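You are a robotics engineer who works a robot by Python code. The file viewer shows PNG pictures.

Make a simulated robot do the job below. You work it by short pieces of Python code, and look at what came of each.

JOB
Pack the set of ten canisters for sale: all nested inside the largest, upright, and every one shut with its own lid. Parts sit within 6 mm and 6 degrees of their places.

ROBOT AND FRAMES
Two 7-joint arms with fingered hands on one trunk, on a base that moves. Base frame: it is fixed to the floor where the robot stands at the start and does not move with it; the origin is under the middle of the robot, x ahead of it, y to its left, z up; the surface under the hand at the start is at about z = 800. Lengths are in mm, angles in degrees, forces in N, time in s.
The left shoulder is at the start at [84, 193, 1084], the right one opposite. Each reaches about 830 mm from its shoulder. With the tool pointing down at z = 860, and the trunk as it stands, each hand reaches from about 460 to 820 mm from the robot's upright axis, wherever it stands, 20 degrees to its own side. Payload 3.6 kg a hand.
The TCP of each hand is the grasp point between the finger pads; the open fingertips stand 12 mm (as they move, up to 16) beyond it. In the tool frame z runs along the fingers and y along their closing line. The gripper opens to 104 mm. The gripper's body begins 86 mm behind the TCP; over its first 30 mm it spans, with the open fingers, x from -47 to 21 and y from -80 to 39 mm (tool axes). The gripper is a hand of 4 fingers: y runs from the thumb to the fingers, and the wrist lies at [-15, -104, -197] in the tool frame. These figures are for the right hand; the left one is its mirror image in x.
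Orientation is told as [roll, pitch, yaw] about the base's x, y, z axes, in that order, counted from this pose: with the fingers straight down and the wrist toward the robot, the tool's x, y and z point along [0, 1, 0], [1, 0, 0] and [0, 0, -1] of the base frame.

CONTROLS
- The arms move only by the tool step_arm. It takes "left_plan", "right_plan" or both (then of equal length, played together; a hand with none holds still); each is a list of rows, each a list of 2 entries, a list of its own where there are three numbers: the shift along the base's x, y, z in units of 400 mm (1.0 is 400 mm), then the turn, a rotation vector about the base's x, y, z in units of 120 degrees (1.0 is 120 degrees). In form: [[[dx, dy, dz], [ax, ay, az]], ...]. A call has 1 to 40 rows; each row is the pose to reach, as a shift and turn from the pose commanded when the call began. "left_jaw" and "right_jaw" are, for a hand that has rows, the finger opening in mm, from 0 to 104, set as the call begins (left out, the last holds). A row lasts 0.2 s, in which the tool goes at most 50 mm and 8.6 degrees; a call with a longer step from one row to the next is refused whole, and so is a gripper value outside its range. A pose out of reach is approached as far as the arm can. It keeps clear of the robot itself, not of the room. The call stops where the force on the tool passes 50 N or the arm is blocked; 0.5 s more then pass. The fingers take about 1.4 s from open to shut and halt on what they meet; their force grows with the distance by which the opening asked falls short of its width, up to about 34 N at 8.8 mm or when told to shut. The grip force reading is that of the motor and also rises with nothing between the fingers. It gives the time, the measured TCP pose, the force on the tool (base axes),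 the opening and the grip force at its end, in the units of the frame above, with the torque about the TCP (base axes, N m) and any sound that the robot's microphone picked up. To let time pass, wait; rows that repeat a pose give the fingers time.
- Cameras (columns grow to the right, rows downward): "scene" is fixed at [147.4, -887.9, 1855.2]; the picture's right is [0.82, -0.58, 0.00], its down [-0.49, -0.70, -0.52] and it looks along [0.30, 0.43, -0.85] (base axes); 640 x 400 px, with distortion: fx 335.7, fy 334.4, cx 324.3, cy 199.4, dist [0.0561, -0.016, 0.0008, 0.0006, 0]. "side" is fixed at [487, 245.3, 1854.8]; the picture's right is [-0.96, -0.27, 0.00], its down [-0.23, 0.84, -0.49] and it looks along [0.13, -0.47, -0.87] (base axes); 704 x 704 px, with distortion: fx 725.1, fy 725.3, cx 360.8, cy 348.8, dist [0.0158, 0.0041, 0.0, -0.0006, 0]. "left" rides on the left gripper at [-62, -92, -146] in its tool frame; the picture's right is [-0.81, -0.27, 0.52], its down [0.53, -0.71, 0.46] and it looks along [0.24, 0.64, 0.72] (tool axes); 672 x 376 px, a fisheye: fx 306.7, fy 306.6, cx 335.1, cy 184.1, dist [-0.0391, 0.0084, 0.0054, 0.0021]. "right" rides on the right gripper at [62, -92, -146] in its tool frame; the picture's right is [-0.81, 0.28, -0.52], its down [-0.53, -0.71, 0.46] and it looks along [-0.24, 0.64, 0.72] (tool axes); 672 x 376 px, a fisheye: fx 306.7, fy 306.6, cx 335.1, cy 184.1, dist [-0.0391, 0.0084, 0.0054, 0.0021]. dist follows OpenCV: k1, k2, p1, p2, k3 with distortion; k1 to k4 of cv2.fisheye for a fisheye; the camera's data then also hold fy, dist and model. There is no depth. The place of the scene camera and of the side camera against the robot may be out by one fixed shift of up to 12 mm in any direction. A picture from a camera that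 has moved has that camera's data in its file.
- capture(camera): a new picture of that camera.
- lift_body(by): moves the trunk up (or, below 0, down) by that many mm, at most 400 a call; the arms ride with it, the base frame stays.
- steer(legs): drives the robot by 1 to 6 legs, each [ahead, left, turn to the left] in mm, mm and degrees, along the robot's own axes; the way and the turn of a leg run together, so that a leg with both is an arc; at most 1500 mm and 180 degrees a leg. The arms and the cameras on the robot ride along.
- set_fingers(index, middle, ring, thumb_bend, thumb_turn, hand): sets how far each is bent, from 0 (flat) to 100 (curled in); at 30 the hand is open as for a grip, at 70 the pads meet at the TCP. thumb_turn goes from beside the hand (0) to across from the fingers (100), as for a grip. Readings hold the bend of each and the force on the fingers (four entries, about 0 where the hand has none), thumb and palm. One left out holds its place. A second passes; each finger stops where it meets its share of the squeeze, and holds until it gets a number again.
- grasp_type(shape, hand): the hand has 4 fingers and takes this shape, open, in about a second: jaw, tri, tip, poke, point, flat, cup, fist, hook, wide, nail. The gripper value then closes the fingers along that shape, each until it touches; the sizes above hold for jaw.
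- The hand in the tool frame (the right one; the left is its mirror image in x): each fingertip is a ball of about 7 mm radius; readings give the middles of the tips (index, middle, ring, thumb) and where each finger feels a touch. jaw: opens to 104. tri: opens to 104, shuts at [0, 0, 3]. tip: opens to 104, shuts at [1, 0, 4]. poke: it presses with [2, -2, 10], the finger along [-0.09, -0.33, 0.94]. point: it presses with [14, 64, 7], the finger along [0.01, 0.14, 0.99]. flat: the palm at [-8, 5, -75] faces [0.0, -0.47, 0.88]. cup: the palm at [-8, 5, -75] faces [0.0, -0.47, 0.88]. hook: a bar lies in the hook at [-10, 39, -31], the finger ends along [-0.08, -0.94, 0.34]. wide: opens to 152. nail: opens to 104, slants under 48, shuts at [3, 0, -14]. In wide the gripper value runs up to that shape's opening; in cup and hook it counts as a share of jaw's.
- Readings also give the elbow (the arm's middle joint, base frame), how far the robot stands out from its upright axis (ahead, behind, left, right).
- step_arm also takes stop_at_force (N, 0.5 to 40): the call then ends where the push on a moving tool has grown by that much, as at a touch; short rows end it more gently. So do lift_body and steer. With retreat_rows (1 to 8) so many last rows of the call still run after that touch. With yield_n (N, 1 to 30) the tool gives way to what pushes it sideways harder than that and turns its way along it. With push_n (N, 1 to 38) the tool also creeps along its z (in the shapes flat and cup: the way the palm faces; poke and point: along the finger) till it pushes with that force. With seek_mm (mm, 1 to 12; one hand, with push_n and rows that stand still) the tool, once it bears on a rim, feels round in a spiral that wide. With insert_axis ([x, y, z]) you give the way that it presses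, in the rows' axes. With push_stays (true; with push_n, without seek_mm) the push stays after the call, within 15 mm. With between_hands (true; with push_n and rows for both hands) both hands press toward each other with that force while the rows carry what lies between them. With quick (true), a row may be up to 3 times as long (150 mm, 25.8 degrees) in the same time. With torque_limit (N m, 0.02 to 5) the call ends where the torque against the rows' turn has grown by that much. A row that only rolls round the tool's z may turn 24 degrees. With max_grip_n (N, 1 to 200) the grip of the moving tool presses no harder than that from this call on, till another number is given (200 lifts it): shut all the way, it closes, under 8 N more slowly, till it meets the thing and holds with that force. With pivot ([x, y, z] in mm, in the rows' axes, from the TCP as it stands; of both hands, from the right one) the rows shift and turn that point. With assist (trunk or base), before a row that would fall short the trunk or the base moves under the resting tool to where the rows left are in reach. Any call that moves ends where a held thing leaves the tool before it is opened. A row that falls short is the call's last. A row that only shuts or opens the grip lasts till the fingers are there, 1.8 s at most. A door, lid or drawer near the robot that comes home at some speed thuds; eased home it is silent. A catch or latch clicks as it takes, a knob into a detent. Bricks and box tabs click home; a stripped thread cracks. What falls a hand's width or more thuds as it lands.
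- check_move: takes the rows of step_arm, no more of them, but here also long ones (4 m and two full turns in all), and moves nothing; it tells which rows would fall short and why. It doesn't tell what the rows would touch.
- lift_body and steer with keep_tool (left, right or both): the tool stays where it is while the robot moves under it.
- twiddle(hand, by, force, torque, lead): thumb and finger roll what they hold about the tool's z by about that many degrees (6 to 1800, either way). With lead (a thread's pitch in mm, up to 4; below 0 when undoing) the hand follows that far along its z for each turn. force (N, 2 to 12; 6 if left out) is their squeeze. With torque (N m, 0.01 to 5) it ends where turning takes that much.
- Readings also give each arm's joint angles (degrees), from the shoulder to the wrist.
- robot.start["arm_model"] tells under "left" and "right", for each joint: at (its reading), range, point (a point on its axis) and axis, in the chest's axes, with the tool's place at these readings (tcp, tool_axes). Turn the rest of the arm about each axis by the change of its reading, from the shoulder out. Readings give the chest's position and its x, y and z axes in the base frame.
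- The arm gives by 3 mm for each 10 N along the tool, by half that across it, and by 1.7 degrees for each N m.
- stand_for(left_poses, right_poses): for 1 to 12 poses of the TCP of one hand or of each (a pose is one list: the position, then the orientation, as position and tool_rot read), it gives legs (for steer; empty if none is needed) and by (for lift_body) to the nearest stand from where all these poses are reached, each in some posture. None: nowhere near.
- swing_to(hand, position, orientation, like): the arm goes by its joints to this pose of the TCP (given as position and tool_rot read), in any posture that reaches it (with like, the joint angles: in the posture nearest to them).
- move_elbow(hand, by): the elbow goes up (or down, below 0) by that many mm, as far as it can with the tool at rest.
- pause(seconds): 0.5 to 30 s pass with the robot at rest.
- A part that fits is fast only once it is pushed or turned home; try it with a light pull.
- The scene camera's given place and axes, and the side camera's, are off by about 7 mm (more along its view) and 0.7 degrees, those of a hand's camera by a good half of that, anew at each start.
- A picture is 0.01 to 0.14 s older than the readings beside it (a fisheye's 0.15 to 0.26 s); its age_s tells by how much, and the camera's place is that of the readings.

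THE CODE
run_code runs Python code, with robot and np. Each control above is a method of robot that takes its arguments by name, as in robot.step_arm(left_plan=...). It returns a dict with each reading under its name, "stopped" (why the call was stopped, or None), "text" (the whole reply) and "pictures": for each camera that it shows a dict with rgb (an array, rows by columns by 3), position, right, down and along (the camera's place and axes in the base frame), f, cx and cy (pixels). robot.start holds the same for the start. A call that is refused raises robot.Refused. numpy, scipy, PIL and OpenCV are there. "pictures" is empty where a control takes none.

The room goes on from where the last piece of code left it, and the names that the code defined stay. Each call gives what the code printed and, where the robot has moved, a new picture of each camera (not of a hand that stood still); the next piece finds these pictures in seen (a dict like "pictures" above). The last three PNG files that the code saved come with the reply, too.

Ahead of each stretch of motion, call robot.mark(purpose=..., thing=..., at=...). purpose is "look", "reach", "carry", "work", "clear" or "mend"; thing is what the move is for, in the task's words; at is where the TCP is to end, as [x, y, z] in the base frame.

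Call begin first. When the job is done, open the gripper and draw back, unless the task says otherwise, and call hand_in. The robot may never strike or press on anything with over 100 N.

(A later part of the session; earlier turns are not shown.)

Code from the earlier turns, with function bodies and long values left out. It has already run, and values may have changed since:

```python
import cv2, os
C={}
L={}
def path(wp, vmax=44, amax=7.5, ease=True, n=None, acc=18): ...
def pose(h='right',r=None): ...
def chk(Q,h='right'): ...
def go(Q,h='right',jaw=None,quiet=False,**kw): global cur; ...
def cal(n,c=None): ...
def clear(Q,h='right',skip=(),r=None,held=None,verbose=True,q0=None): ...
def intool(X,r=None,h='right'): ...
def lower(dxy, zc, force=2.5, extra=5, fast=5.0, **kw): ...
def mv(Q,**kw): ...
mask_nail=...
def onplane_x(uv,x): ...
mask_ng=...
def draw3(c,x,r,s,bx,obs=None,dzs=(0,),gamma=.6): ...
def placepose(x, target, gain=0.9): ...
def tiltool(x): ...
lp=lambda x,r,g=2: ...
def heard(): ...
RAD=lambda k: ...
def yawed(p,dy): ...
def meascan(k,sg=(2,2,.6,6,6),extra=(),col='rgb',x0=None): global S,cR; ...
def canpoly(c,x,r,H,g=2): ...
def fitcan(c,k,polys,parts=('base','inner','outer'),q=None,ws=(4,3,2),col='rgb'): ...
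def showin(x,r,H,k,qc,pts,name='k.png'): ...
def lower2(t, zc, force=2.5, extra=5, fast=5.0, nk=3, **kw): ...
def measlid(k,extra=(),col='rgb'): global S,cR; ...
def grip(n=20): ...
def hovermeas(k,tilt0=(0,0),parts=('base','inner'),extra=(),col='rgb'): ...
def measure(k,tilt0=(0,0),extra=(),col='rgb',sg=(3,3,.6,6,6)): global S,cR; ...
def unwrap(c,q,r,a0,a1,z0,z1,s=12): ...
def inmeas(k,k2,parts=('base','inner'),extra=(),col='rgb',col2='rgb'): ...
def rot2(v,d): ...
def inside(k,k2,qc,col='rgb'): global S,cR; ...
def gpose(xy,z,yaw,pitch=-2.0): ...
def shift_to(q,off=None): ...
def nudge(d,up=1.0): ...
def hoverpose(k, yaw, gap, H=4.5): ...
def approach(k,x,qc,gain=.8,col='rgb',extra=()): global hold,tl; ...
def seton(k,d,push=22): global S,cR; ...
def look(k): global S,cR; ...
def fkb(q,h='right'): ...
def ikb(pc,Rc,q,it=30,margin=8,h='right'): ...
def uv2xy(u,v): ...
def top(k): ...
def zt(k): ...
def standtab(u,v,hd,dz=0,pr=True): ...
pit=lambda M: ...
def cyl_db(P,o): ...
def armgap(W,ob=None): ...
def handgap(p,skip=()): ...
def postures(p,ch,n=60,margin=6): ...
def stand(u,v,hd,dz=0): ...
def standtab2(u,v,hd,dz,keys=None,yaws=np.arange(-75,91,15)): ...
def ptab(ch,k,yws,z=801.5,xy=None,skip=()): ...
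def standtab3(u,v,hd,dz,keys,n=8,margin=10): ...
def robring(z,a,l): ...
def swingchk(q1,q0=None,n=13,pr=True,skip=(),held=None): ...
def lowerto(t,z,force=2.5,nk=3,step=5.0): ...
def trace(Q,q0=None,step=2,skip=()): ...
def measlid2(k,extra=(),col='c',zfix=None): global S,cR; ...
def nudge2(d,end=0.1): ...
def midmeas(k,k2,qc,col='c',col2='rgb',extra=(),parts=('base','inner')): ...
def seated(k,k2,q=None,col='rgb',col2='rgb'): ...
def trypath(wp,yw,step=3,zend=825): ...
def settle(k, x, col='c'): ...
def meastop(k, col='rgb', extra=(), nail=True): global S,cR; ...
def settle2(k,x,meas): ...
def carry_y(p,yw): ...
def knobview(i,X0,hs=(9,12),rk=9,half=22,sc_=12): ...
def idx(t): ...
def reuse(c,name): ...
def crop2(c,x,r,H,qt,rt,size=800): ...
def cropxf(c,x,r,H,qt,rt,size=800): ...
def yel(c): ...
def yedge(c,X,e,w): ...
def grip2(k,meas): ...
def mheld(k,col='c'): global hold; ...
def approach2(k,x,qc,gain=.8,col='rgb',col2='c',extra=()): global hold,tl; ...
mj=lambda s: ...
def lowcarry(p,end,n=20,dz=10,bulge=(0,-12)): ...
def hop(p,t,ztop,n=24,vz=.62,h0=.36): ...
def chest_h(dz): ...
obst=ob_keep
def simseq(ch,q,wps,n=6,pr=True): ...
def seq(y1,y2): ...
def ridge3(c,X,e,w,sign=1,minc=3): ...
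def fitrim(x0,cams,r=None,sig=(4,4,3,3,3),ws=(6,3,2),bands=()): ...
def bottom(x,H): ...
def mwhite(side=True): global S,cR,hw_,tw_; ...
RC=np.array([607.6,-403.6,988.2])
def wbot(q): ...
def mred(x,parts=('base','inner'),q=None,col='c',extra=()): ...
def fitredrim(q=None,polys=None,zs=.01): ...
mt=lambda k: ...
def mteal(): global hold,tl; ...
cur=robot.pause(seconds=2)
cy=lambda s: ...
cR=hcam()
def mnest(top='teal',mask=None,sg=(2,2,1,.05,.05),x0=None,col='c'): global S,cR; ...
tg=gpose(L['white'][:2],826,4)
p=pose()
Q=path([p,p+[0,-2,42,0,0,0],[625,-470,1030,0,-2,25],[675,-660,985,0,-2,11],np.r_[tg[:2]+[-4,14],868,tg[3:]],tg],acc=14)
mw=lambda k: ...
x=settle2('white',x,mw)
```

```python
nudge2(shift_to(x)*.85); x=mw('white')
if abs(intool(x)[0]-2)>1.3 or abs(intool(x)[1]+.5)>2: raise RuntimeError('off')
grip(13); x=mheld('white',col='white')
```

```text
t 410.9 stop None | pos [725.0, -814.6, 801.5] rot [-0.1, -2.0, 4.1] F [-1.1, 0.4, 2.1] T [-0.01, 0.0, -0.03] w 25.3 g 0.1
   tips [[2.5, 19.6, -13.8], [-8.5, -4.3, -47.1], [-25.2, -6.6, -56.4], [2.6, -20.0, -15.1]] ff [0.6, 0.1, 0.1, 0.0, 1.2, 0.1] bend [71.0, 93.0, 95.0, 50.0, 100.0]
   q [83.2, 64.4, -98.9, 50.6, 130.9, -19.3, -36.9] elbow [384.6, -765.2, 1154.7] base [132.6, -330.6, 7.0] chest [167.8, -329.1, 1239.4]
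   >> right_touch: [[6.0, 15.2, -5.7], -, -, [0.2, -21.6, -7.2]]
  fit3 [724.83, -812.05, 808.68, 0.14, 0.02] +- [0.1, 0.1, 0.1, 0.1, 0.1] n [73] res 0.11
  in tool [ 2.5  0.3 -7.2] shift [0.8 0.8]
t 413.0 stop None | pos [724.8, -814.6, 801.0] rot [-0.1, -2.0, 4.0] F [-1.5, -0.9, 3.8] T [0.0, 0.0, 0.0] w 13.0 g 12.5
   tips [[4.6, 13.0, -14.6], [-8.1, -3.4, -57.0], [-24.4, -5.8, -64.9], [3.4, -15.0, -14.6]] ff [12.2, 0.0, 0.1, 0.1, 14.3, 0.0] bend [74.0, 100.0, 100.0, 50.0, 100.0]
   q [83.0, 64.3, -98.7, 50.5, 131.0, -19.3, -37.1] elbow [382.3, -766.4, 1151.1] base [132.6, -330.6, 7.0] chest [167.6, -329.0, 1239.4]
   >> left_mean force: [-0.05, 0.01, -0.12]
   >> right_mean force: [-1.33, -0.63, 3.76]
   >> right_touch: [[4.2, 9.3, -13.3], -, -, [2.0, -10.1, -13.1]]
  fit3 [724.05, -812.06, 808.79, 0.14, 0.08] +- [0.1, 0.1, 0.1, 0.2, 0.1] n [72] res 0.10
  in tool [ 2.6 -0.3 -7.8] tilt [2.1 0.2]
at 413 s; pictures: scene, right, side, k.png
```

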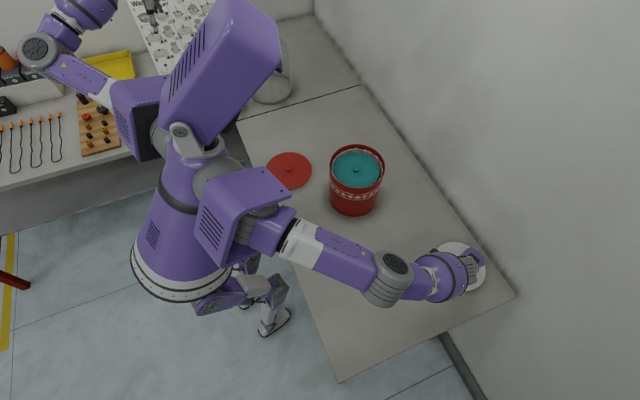

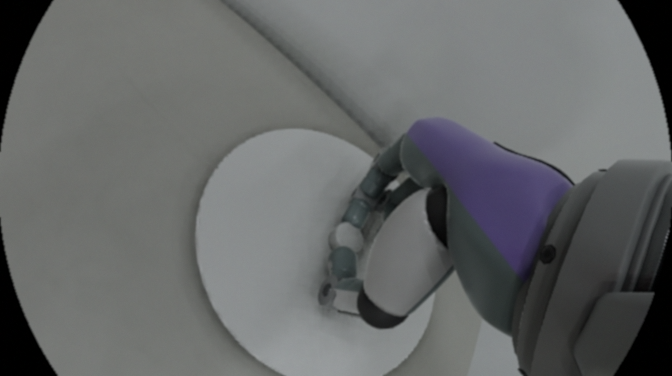

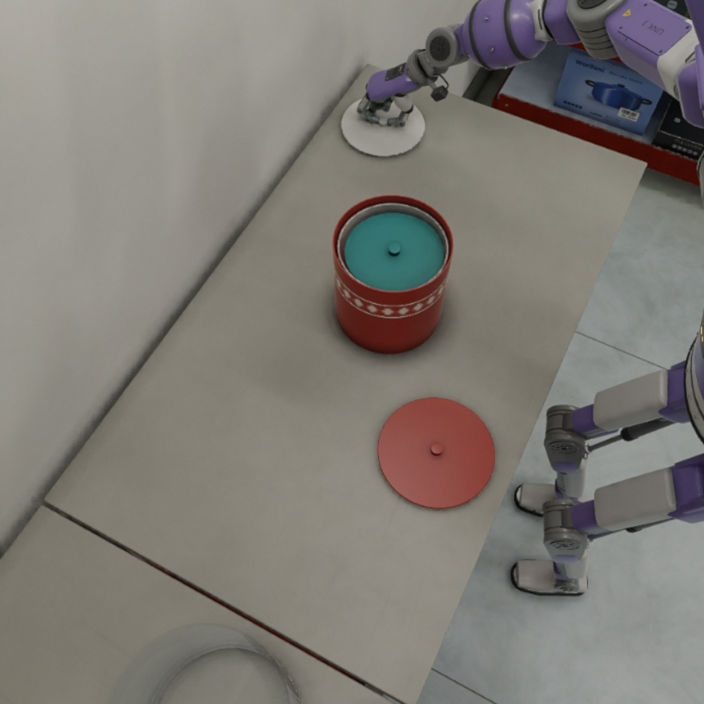

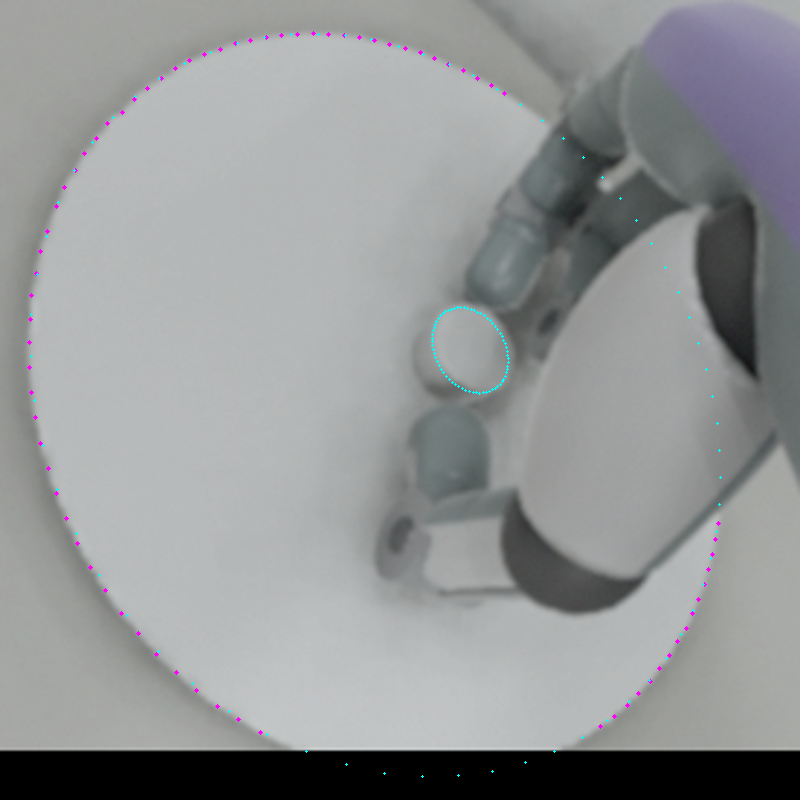

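```python
hold=intool(x)+[0,0,.6]; tl=tiltool(x); p=pose()
t=hoverpose('white',26,33); print(t)
robot.mark(purpose='carry',thing='white lid',at=[float(t[0]),float(t[1]),969.])
Q=path([p,p+[-2,4,28,0,0,0],[700,-735,935,0,-2,8],[660,-590,1022,0,-2,17],np.r_[t[:2]+[8,-30],1020,t[3:]],t],acc=12,vmax=40)
clear(Q,held=(84,4)); trace(Q,step=3); chk(Q)
```

```text
[ 609.6 -407.  1003.9   -0.2   -2.1   26. ]
rows 17 ikerr 0.2 {'hand': (22, 'red', 16), 'fore': (158, 'red', 16), 'upper': (320, 'red', 0), 'held': (12, 'red', 16)} q [ 126.   56. -114.  129.   51.  -56.   69.] elbow [ 432. -736. 1270.]
0 [ 724 -814  812    0   -2    4] q [  87   66 -102   54  128  -19  -33] elb [ 379 -772 1161] e 0.0 arm 271 hand (246, 'red')
3 [ 711 -773  896    0   -2    6] q [ 115   76 -122   78   96  -23    2] elb [ 345 -801 1222] e 0.1 arm 271 hand (216, 'red')
6 [ 688 -693  973    0   -2   11] q [ 128   83 -120  100   76  -38   21] elb [ 314 -813 1237] e 0.0 arm 244 hand (187, 'red')
9 [ 661 -595 1022    0   -2   17] q [ 133   80 -117  115   70  -49   33] elb [ 325 -809 1249] e 0.0 arm 222 hand (106, 'red')
12 [ 631 -485 1021    0   -2   24] q [ 131   69 -116  126   61  -51   51] elb [ 377 -781 1265] e 0.0 arm 185 hand (39, 'red')
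15 [ 611 -414 1009    0   -2   26] q [ 127   57 -114  129   53  -55   67] elb [ 426 -741 1272] e 0.0 arm 163 hand (26, 'red')
16 [ 610 -407 1004    0   -2   26] q [ 126   56 -114  129   51  -56   69] elb [ 432 -736 1270] e 0.2 arm 158 hand (22, 'red')
check: every row is in reach
at 413 s; pictures: scene, side
```

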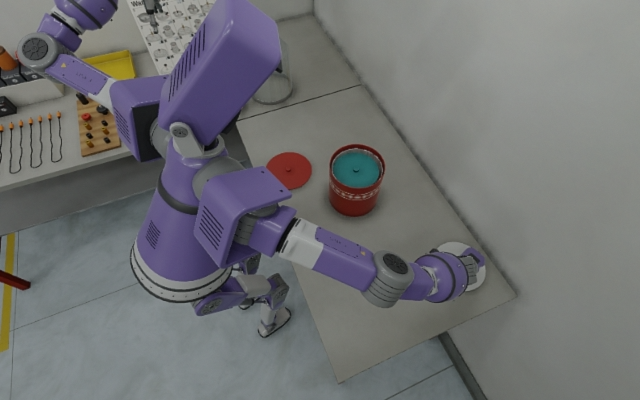

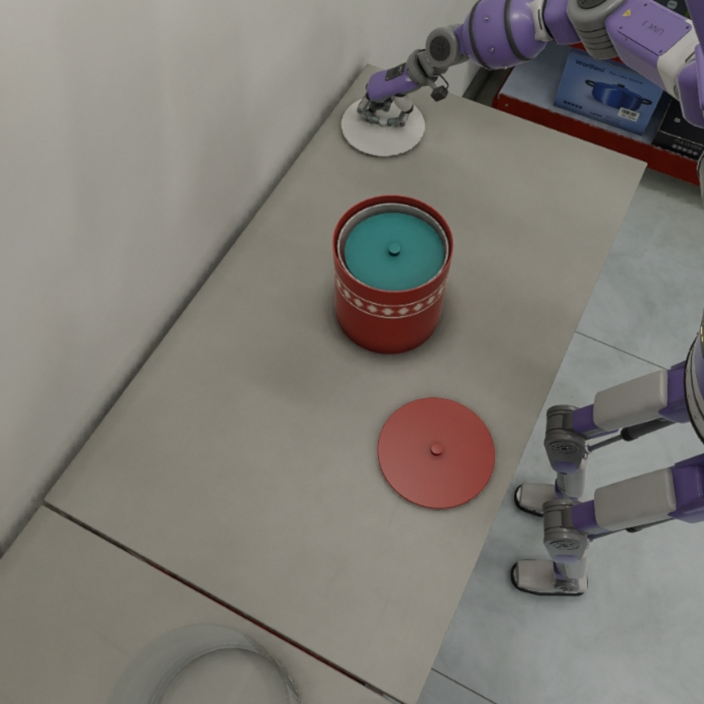

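```python
S_nest=cal('side')
mv(np.vstack([Q,Q[-1:]]))
def mlidw(sg=(3,3,1,3,3),col='rgb'):
    global hold,tl
    x,r_,ob=measure('white',tl,col=col,sg=sg); hold=intool(x); tl=tiltool(x); return x,r_,ob
x,r_,ob=mlidw()
pl=mask_ng+[lp(x,r_,1.5)]
qr,uv=fitcan(cR,'red',pl,('base',),q=RC,col='c',ws=(5,3,2))
xw,ob1=fitrim(np.r_[C['white'][:2],974.3,0,0],[(cR,pl)],sig=(3,3,.3,.05,.05),ws=(4,3,2))
showin(x,r_,0,'red',qr,np.vstack([uv,ob[0][2],ob1[0][2]])); print('lid-red',x[:2]-qr[:2],'lid-white',x[:2]-xw[:2])
```

```text
t 416.8 stop None | pos [609.0, -408.6, 1004.4] rot [-0.2, -2.4, 26.0] F [0.2, 0.0, -1.0] T [-0.01, -0.02, 0.0] w 12.3 g 12.8
   tips [[3.5, 13.4, -13.1], [-9.0, -2.3, -59.7], [-25.1, -3.9, -65.9], [3.4, -15.0, -14.6]] ff [11.0, 0.0, 0.0, 0.0, 11.1, 0.0] bend [73.0, 100.0, 100.0, 50.0, 100.0]
   q [121.8, 57.4, -109.1, 129.1, 51.0, -57.6, 66.4] elbow [431.3, -740.4, 1255.4] base [132.6, -330.6, 7.0] chest [168.0, -329.1, 1239.9]
   >> right_touch: [[4.2, 9.2, -12.9], -, -, [3.4, -10.0, -14.6]]
  fit3 [607.15, -406.15, 1011.82, -0.24, -0.18] +- [0.1, 0.1, 0.1, 0.1, 0.2] n [72] res 0.13
  in tool [ 3.  -0.3 -7.5] tilt [ 2.3 -0.1]
  can red [605.39, -400.07, 988.2] n [27] res [-0.01]
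  rim [605.31, -402.15, 974.24, -0.0, -0.0] +- [0.1, 0.2, 0.3, 0.1, 0.1] n [27] res 0.11
lid-red [ 1.8 -6.1] lid-white [ 1.8 -4. ]
at 417 s; pictures: scene, right, side, k.png
```

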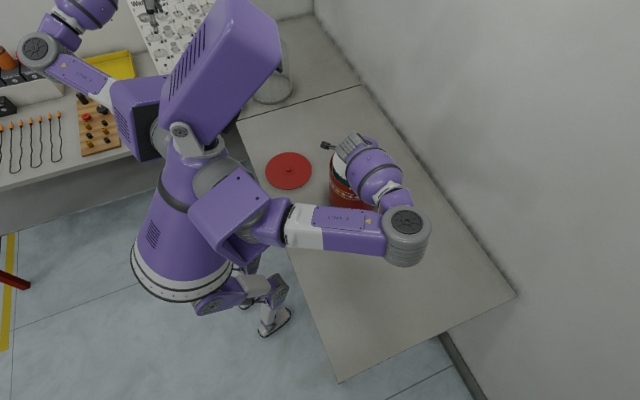

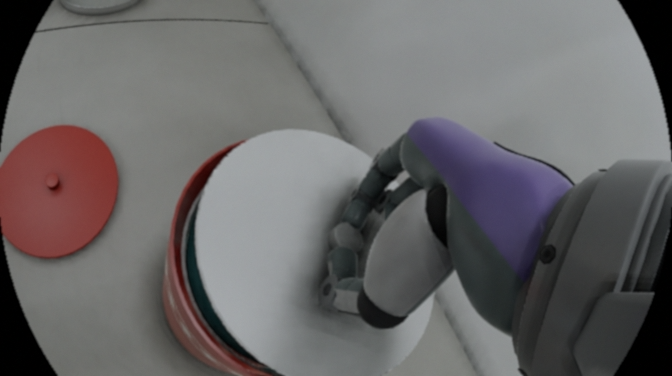

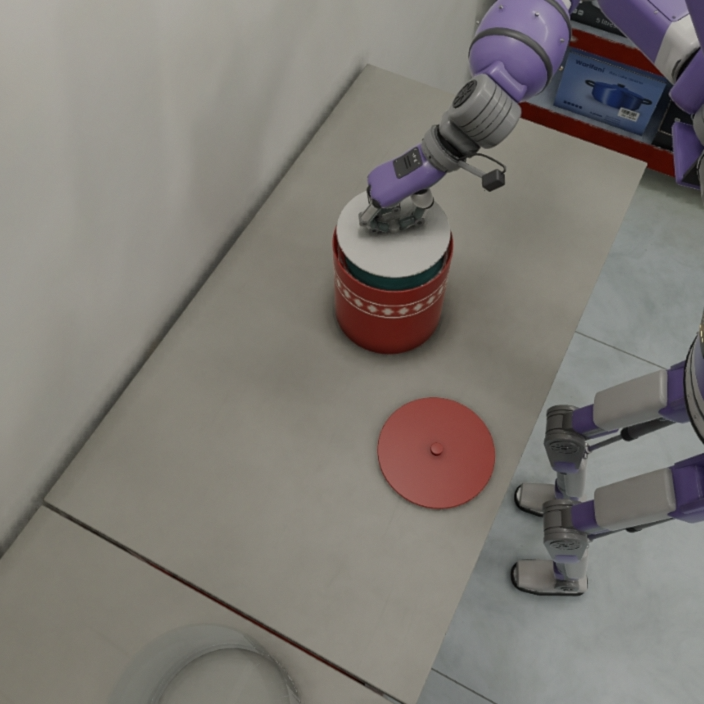

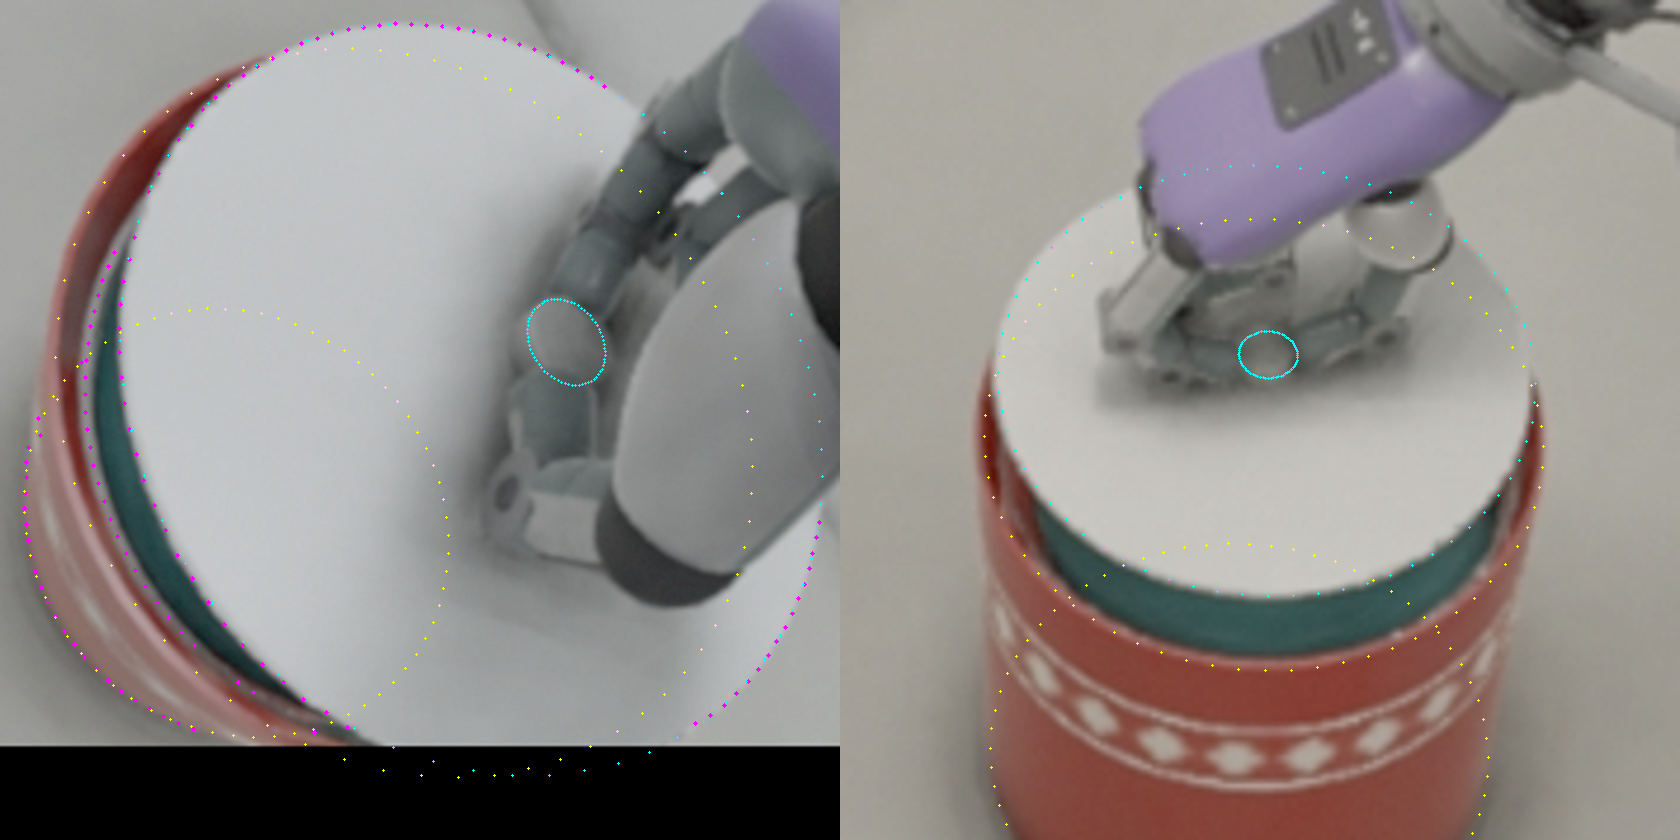

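```python
t=placepose(x,[607.3,-404.1,973.6+4.5+5],gain=.8); p=pose(); print(t-p)
zz=np.array([1,3,7,12,17,21.5,25,27.5,28.5,28.5,28.5]); zz*=(p[2]-t[2])/zz[-1]; Q=p+np.outer(cy(np.arange(1,12)/3.5),t-p); Q[:,2]=p[2]-zz
r=go(Q,stop_at_force=2.5)
x,r_,ob=measure('white',tl,col='rgb',sg=(1,1,.3,.4,.4),extra=[[(150,230),(215,215),(240,280),(300,335),(360,376),(150,376)]])
pl=mask_ng+[lp(x,r_,1.5)]
xr,ob2=fitredrim(polys=pl,zs=.7)
showin(x,r_,0,'red',xr[:3],np.vstack([ob[0][2],ob2[0][2]])); print('lid-red',x[:2]-xr[:2],x[2]-xr[2],'want',(-.1,-1.7))
```

```text
[  0.1   2.1 -28.7   0.2   0.   -0. ]
t 419.4 stop None | pos [609.4, -406.9, 974.1] rot [-0.1, -2.4, 26.0] F [0.2, 0.1, -0.5] T [0.02, -0.02, 0.01] w 12.3 g 12.7
   tips [[3.5, 13.4, -13.1], [-9.0, -2.3, -59.7], [-25.1, -3.9, -65.9], [3.4, -15.0, -14.6]] ff [11.0, 0.0, 0.1, 0.1, 11.2, 0.0] bend [73.0, 100.0, 100.0, 50.0, 100.0]
   q [117.8, 56.1, -111.4, 127.9, 44.4, -55.6, 69.8] elbow [434.4, -734.1, 1243.1] base [132.6, -330.6, 7.0] chest [167.7, -328.4, 1240.0]
   >> left_mean force: [0.02, 0.01, -0.09]
   >> right_mean force: [0.22, 0.12, -0.91]
   >> right_touch: [[4.0, 9.1, -13.3], -, -, [2.9, -9.9, -14.8]]
  fit3 [607.65, -404.57, 981.89, -0.09, -0.18] +- [0.2, 0.1, 0.1, 0.2, 0.2] n [54] res 0.08
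  in tool [ 2.8 -0.2 -7.8] tilt [ 2.3 -0.1]
  fit3 [607.01, -403.29, 988.6, 0.0, -0.0] +- [0.3, 0.1, 0.1, 0.0, 0.0] n [41] res 0.07
lid-red [ 0.6 -1.3] -6.7049417809186025 want (-0.1, -1.7)
at 419 s; pictures: scene, right, side, k.png
```

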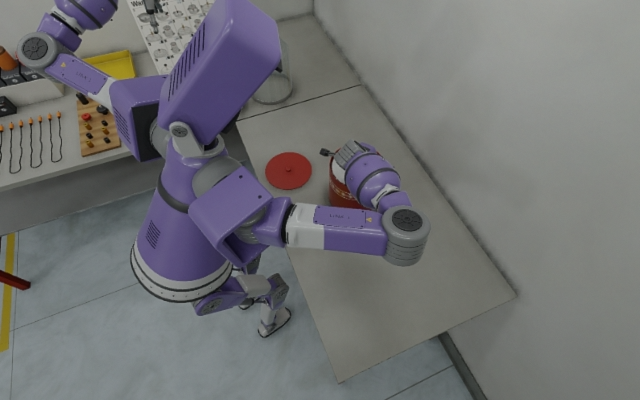

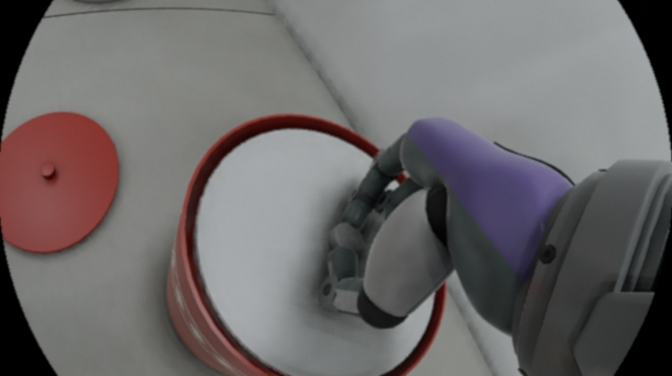

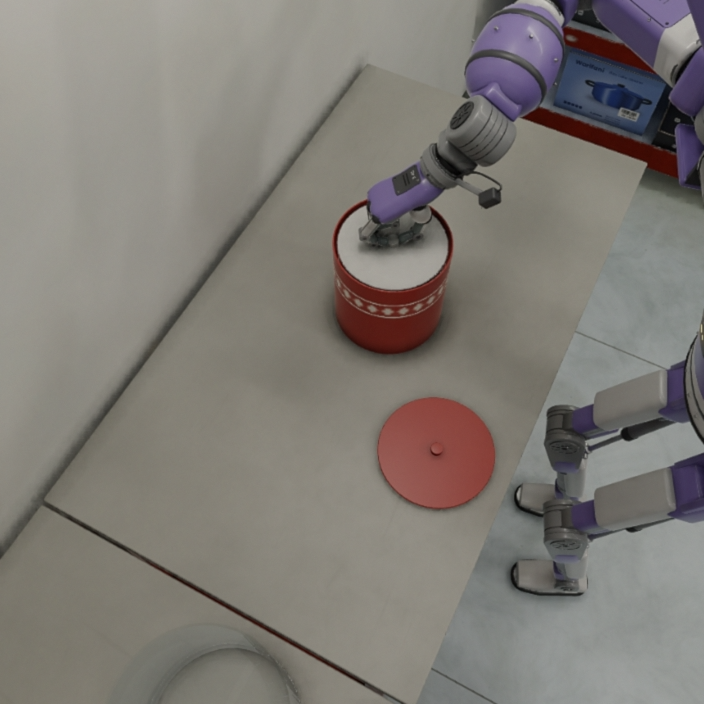

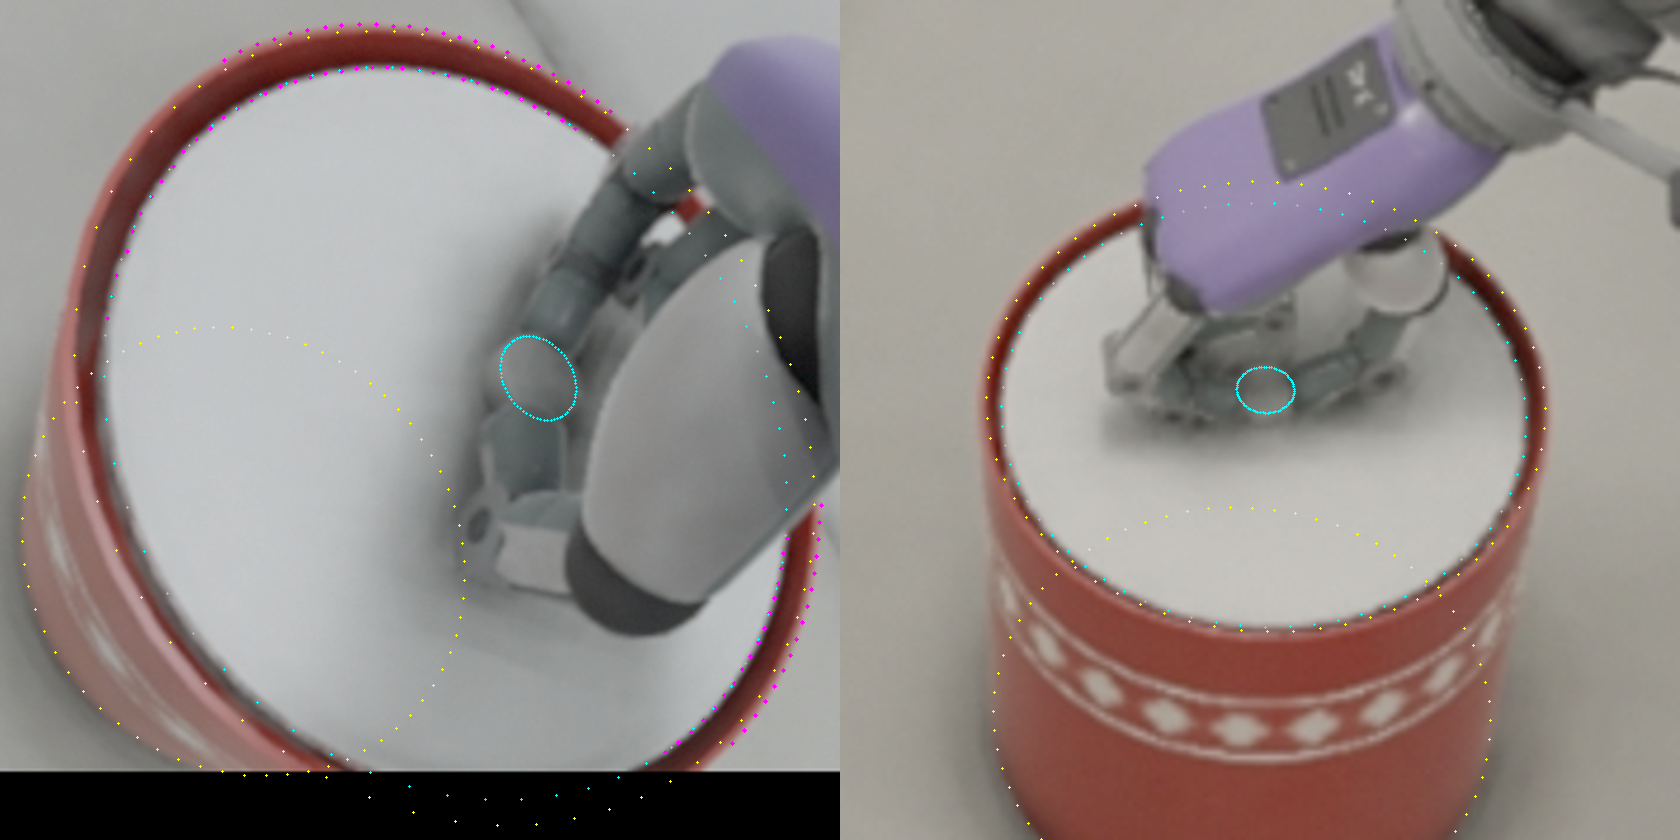

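```python
r=lower([-.7,-.4],973.6+3+hold[2],force=3)
NE=[[(150,230),(215,215),(240,280),(300,335),(360,376),(150,376)]]
def mseat():
    x,r_,ob=measure('white',tl,col='rgb',sg=(1,1,.5,.6,.6),extra=NE)
    xr,ob2=fitredrim(polys=mask_ng+[lp(x,r_,1.5)],zs=.7)
    showin(x,r_,0,'red',xr[:3],np.vstack([ob[0][2],ob2[0][2]])); print('lid-red',x[:2]-xr[:2],round(x[2]-xr[2],2),'want',(-.1,-1.7,-11.8)); return x,xr
x,xr=mseat()
```

```text
t 421.0 stop stopped in row 6 (right hand): the force on the tool changed by as much as was asked; the commanded pose now lies on the row's line, as far along as the tool got | pos [609.1, -405.7, 970.5] rot [-0.2, -2.5, 26.0] F [-0.3, -0.6, -0.1] T [0.02, 0.01, -0.03] w 12.3 g 12.5
   tips [[3.5, 13.4, -13.1], [-9.0, -2.3, -59.7], [-25.1, -3.9, -65.9], [3.4, -15.0, -14.6]] ff [11.7, 0.0, 0.0, 0.0, 12.5, 0.1] bend [73.0, 100.0, 100.0, 50.0, 100.0]
   q [117.1, 56.1, -111.4, 127.9, 43.6, -55.5, 70.2] elbow [433.8, -736.5, 1239.9] base [132.6, -330.5, 7.0] chest [167.6, -328.4, 1240.0]
   >> right_touch: [[3.2, 9.0, -12.8], -, -, [2.8, -9.9, -14.0]]
  fit3 [608.02, -403.54, 978.27, -0.13, 0.03] +- [0.2, 0.2, 0.1, 0.2, 0.2] n [54] res 0.09
  in tool [ 2.4  0.3 -7.8] tilt [2.6 0.1]
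  fit3 [607.82, -402.31, 988.81, -0.0, 0.0] +- [0.3, 0.1, 0.1, 0.0, 0.0] n [41] res 0.05
lid-red [ 0.2 -1.2] -10.54 want (-0.1, -1.7, -11.8)
at 421 s; pictures: scene, right, side, k.png
```

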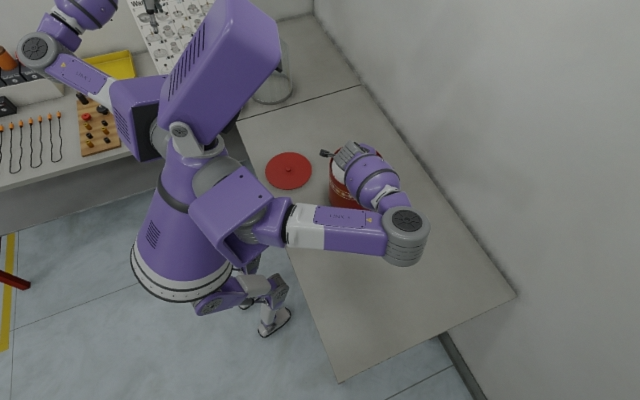

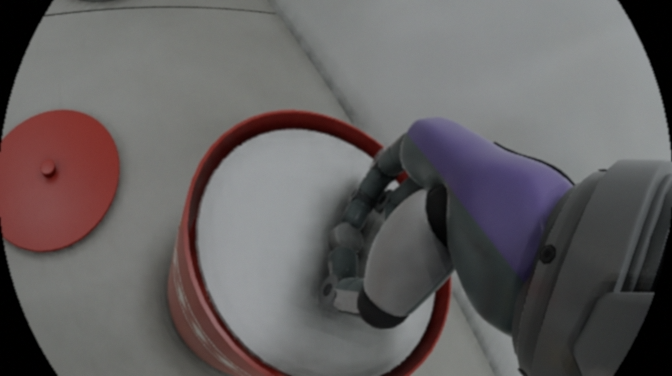

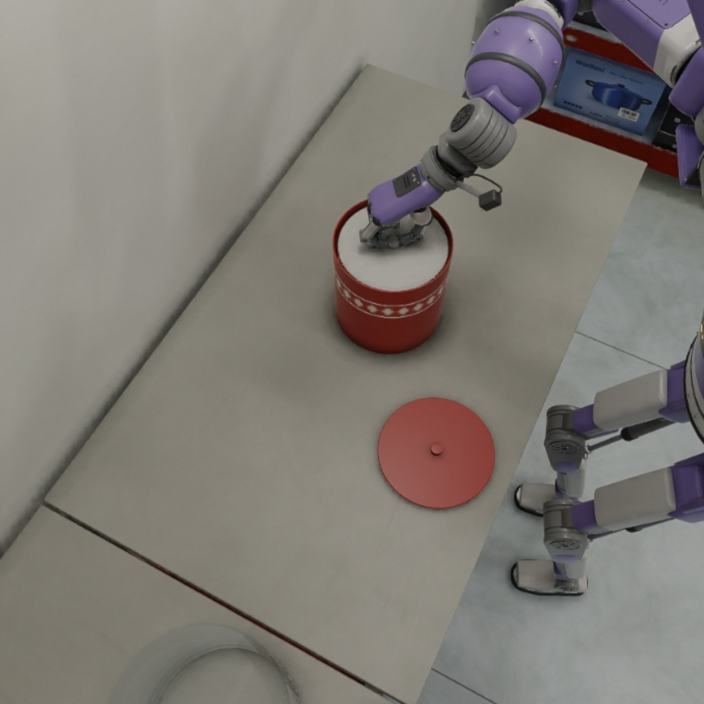

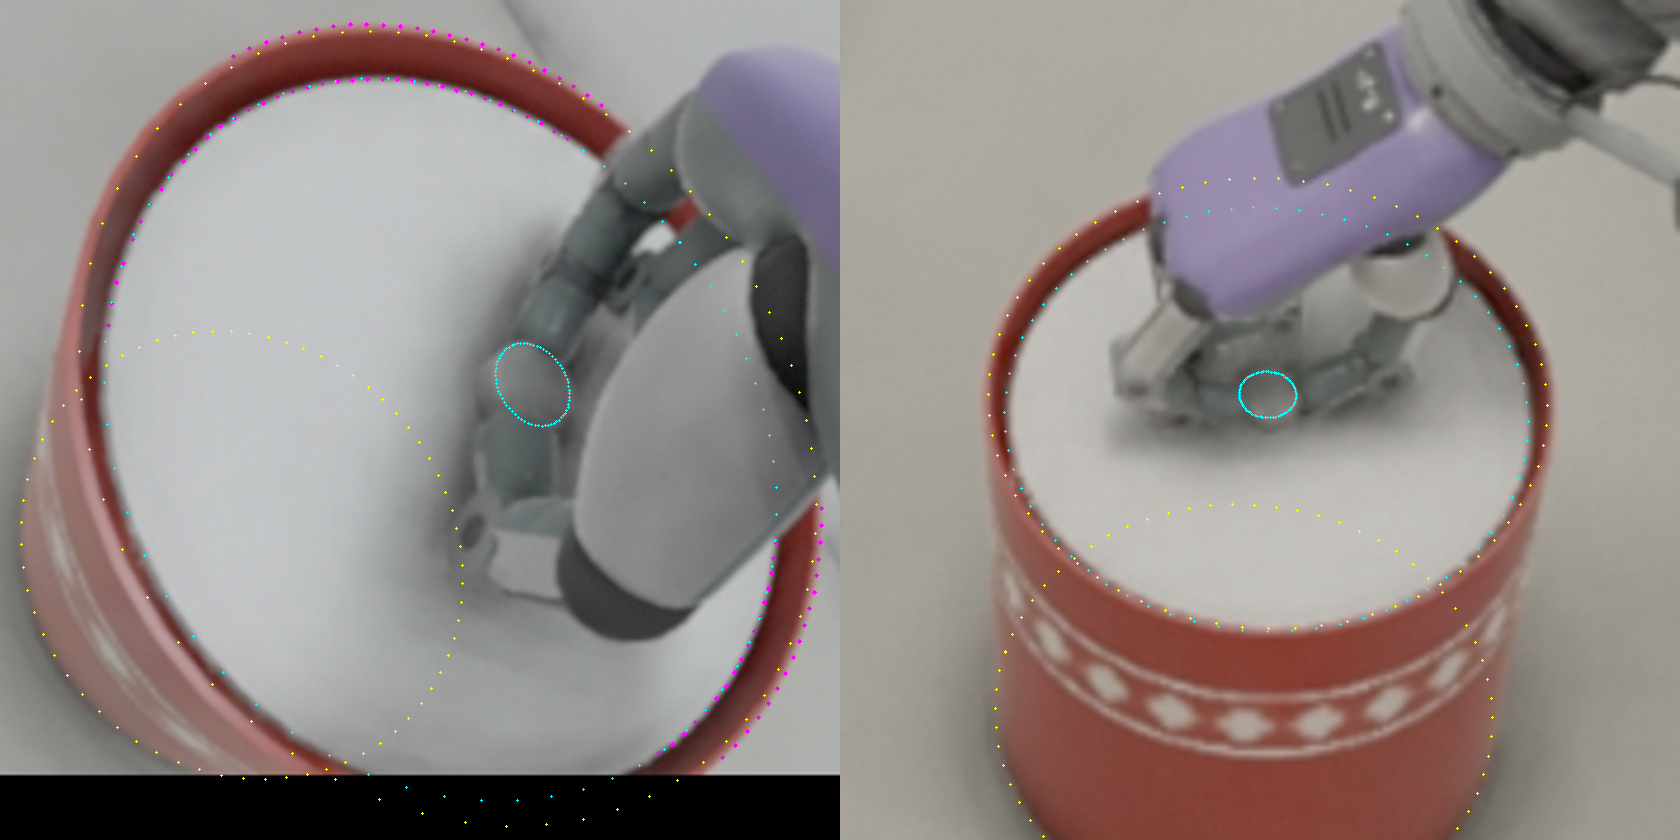

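```python
p=pose(); robot.mark(purpose='work',thing='white lid',at=[float(p[0]),float(p[1]),float(p[2]-2)])
go([p+[-.2,-.3,0,0,0,0]]*5,push_n=22,jaw=0,max_grip_n=20); print(heard())
hold=np.array([2.6,0,-9.]); x,xr=mseat()
```

```text
t 422.4 stop None | pos [609.7, -406.5, 967.7] rot [0.2, -2.5, 25.8] F [-1.6, -8.3, 20.1] T [0.04, 0.12, -0.03] w 13.6 g 19.6
   tips [[5.5, 13.2, -14.2], [-9.0, -2.3, -59.7], [-25.1, -3.9, -65.9], [2.8, -15.0, -15.4]] ff [24.8, 0.0, 0.0, 0.0, 40.3, 0.0] bend [74.0, 100.0, 100.0, 50.0, 100.0]
   q [116.3, 56.0, -111.1, 127.4, 43.3, -55.2, 70.2] elbow [435.7, -736.9, 1239.3] base [132.6, -330.6, 7.0] chest [166.1, -329.7, 1241.2]
   >> left_mean force: [0.13, 0.03, 0.02]
   >> right_mean force: [-1.33, -6.36, 18.52]
   >> right_touch: [[4.3, 10.5, -9.9], -, -, [1.2, -11.9, -9.5]]
   >> heard: snap
['heard: snap']
  fit3 [608.22, -403.7, 976.46, 0.04, 0.38] +- [0.2, 0.2, 0.1, 0.2, 0.2] n [54] res 0.11
  in tool [ 3.2  0.3 -8.7] tilt [2.8 0. ]
  fit3 [607.48, -402.12, 988.22, 0.0, 0.0] +- [0.3, 0.1, 0.1, 0.0, 0.0] n [41] res 0.07
lid-red [ 0.7 -1.6] -11.76 want (-0.1, -1.7, -11.8)
at 422 s; pictures: scene, side, k.png
```

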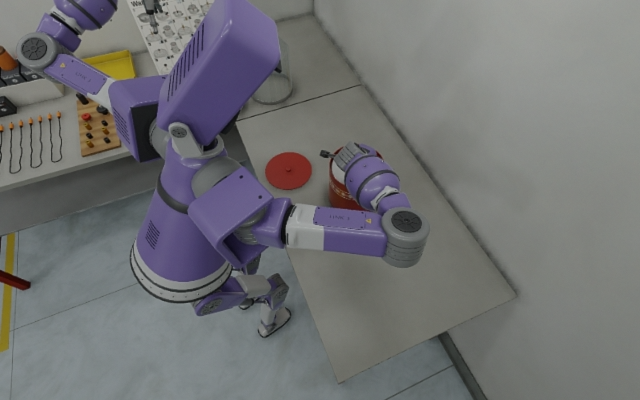

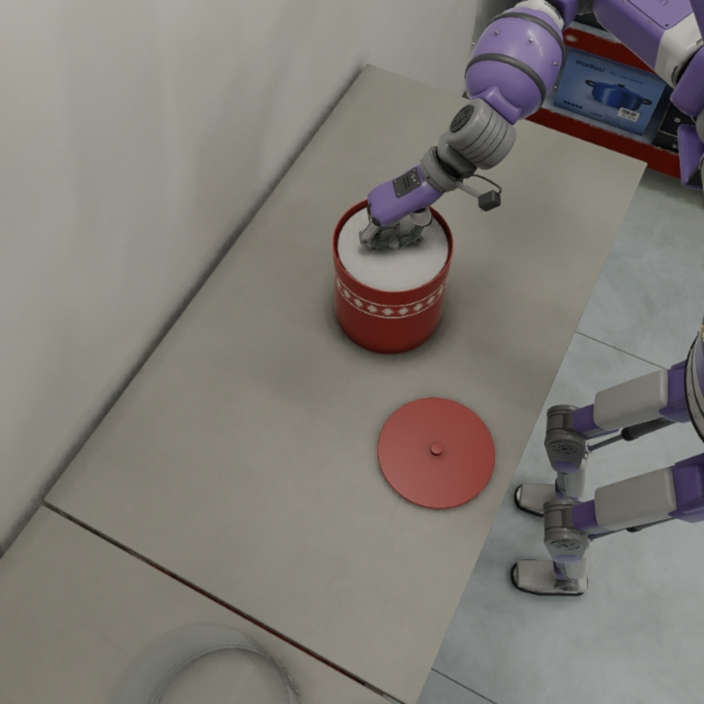

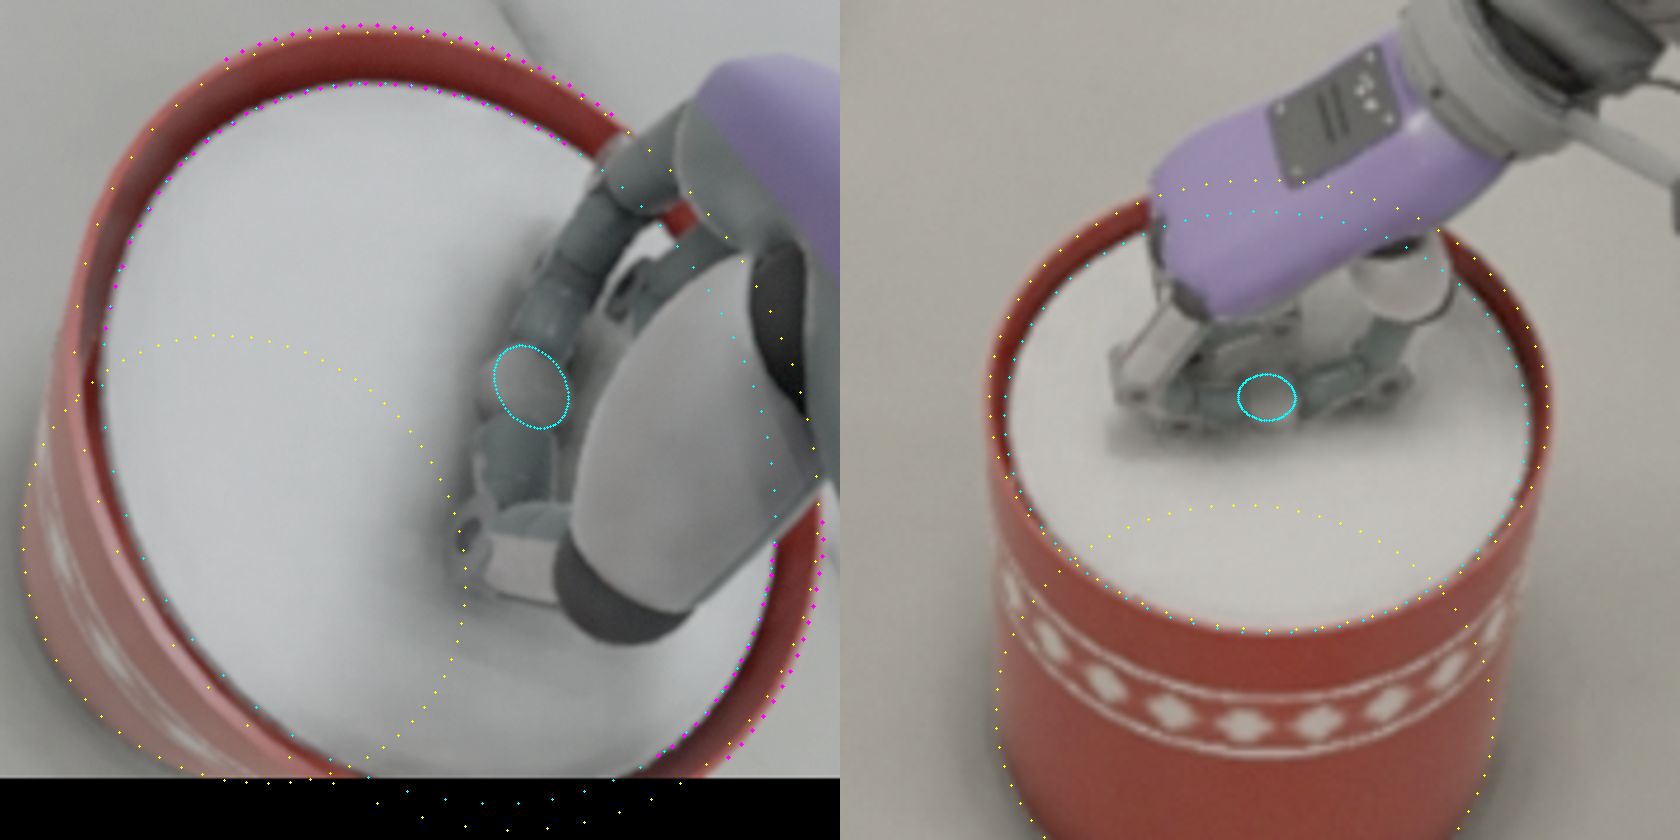

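```python
p=pose(); go([p+[-.3*k,-1.3*k,z,0,0,0] for k,z in ((.6,2.5),(1,5.5),(1,8),(1,9.6),(1,9.6),(1,9.6))]); print(heard())
hold=np.array([2.6,0,-7.]); x,xr=mseat()
```

```text
t 423.6 stop None | pos [609.5, -407.5, 968.5] rot [0.1, -2.0, 25.8] F [2.1, -0.8, -0.8] T [0.02, 0.0, -0.04] w 12.5 g 20.3
   tips [[5.4, 13.5, -13.5], [-9.0, -2.3, -59.7], [-25.1, -3.9, -65.9], [2.8, -15.5, -14.3]] ff [17.5, 0.0, 0.0, 0.0, 16.8, 0.0] bend [74.0, 100.0, 100.0, 50.0, 100.0]
   q [116.6, 56.2, -110.9, 127.7, 44.0, -55.5, 69.8] elbow [433.3, -737.0, 1238.9] base [132.7, -330.5, 7.0] chest [167.9, -329.3, 1242.1]
   >> left_mean force: [0.11, -0.02, 0.04]
   >> right_mean force: [1.8, -1.92, 0.27]
   >> right_touch: [[4.3, 9.4, -10.2], -, -, [4.3, -10.0, -12.5]]
[]
  fit3 [608.02, -404.52, 976.57, -0.13, 0.05] +- [0.2, 0.2, 0.1, 0.2, 0.2] n [54] res 0.09
  in tool [ 3.3  0.2 -8.1] tilt [ 2.1 -0.2]
  fit3 [607.64, -403.23, 988.31, 0.0, -0.0] +- [0.2, 0.1, 0.1, 0.0, 0.0] n [42] res 0.05
lid-red [ 0.4 -1.3] -11.74 want (-0.1, -1.7, -11.8)
at 424 s; pictures: scene, side, k.png
```

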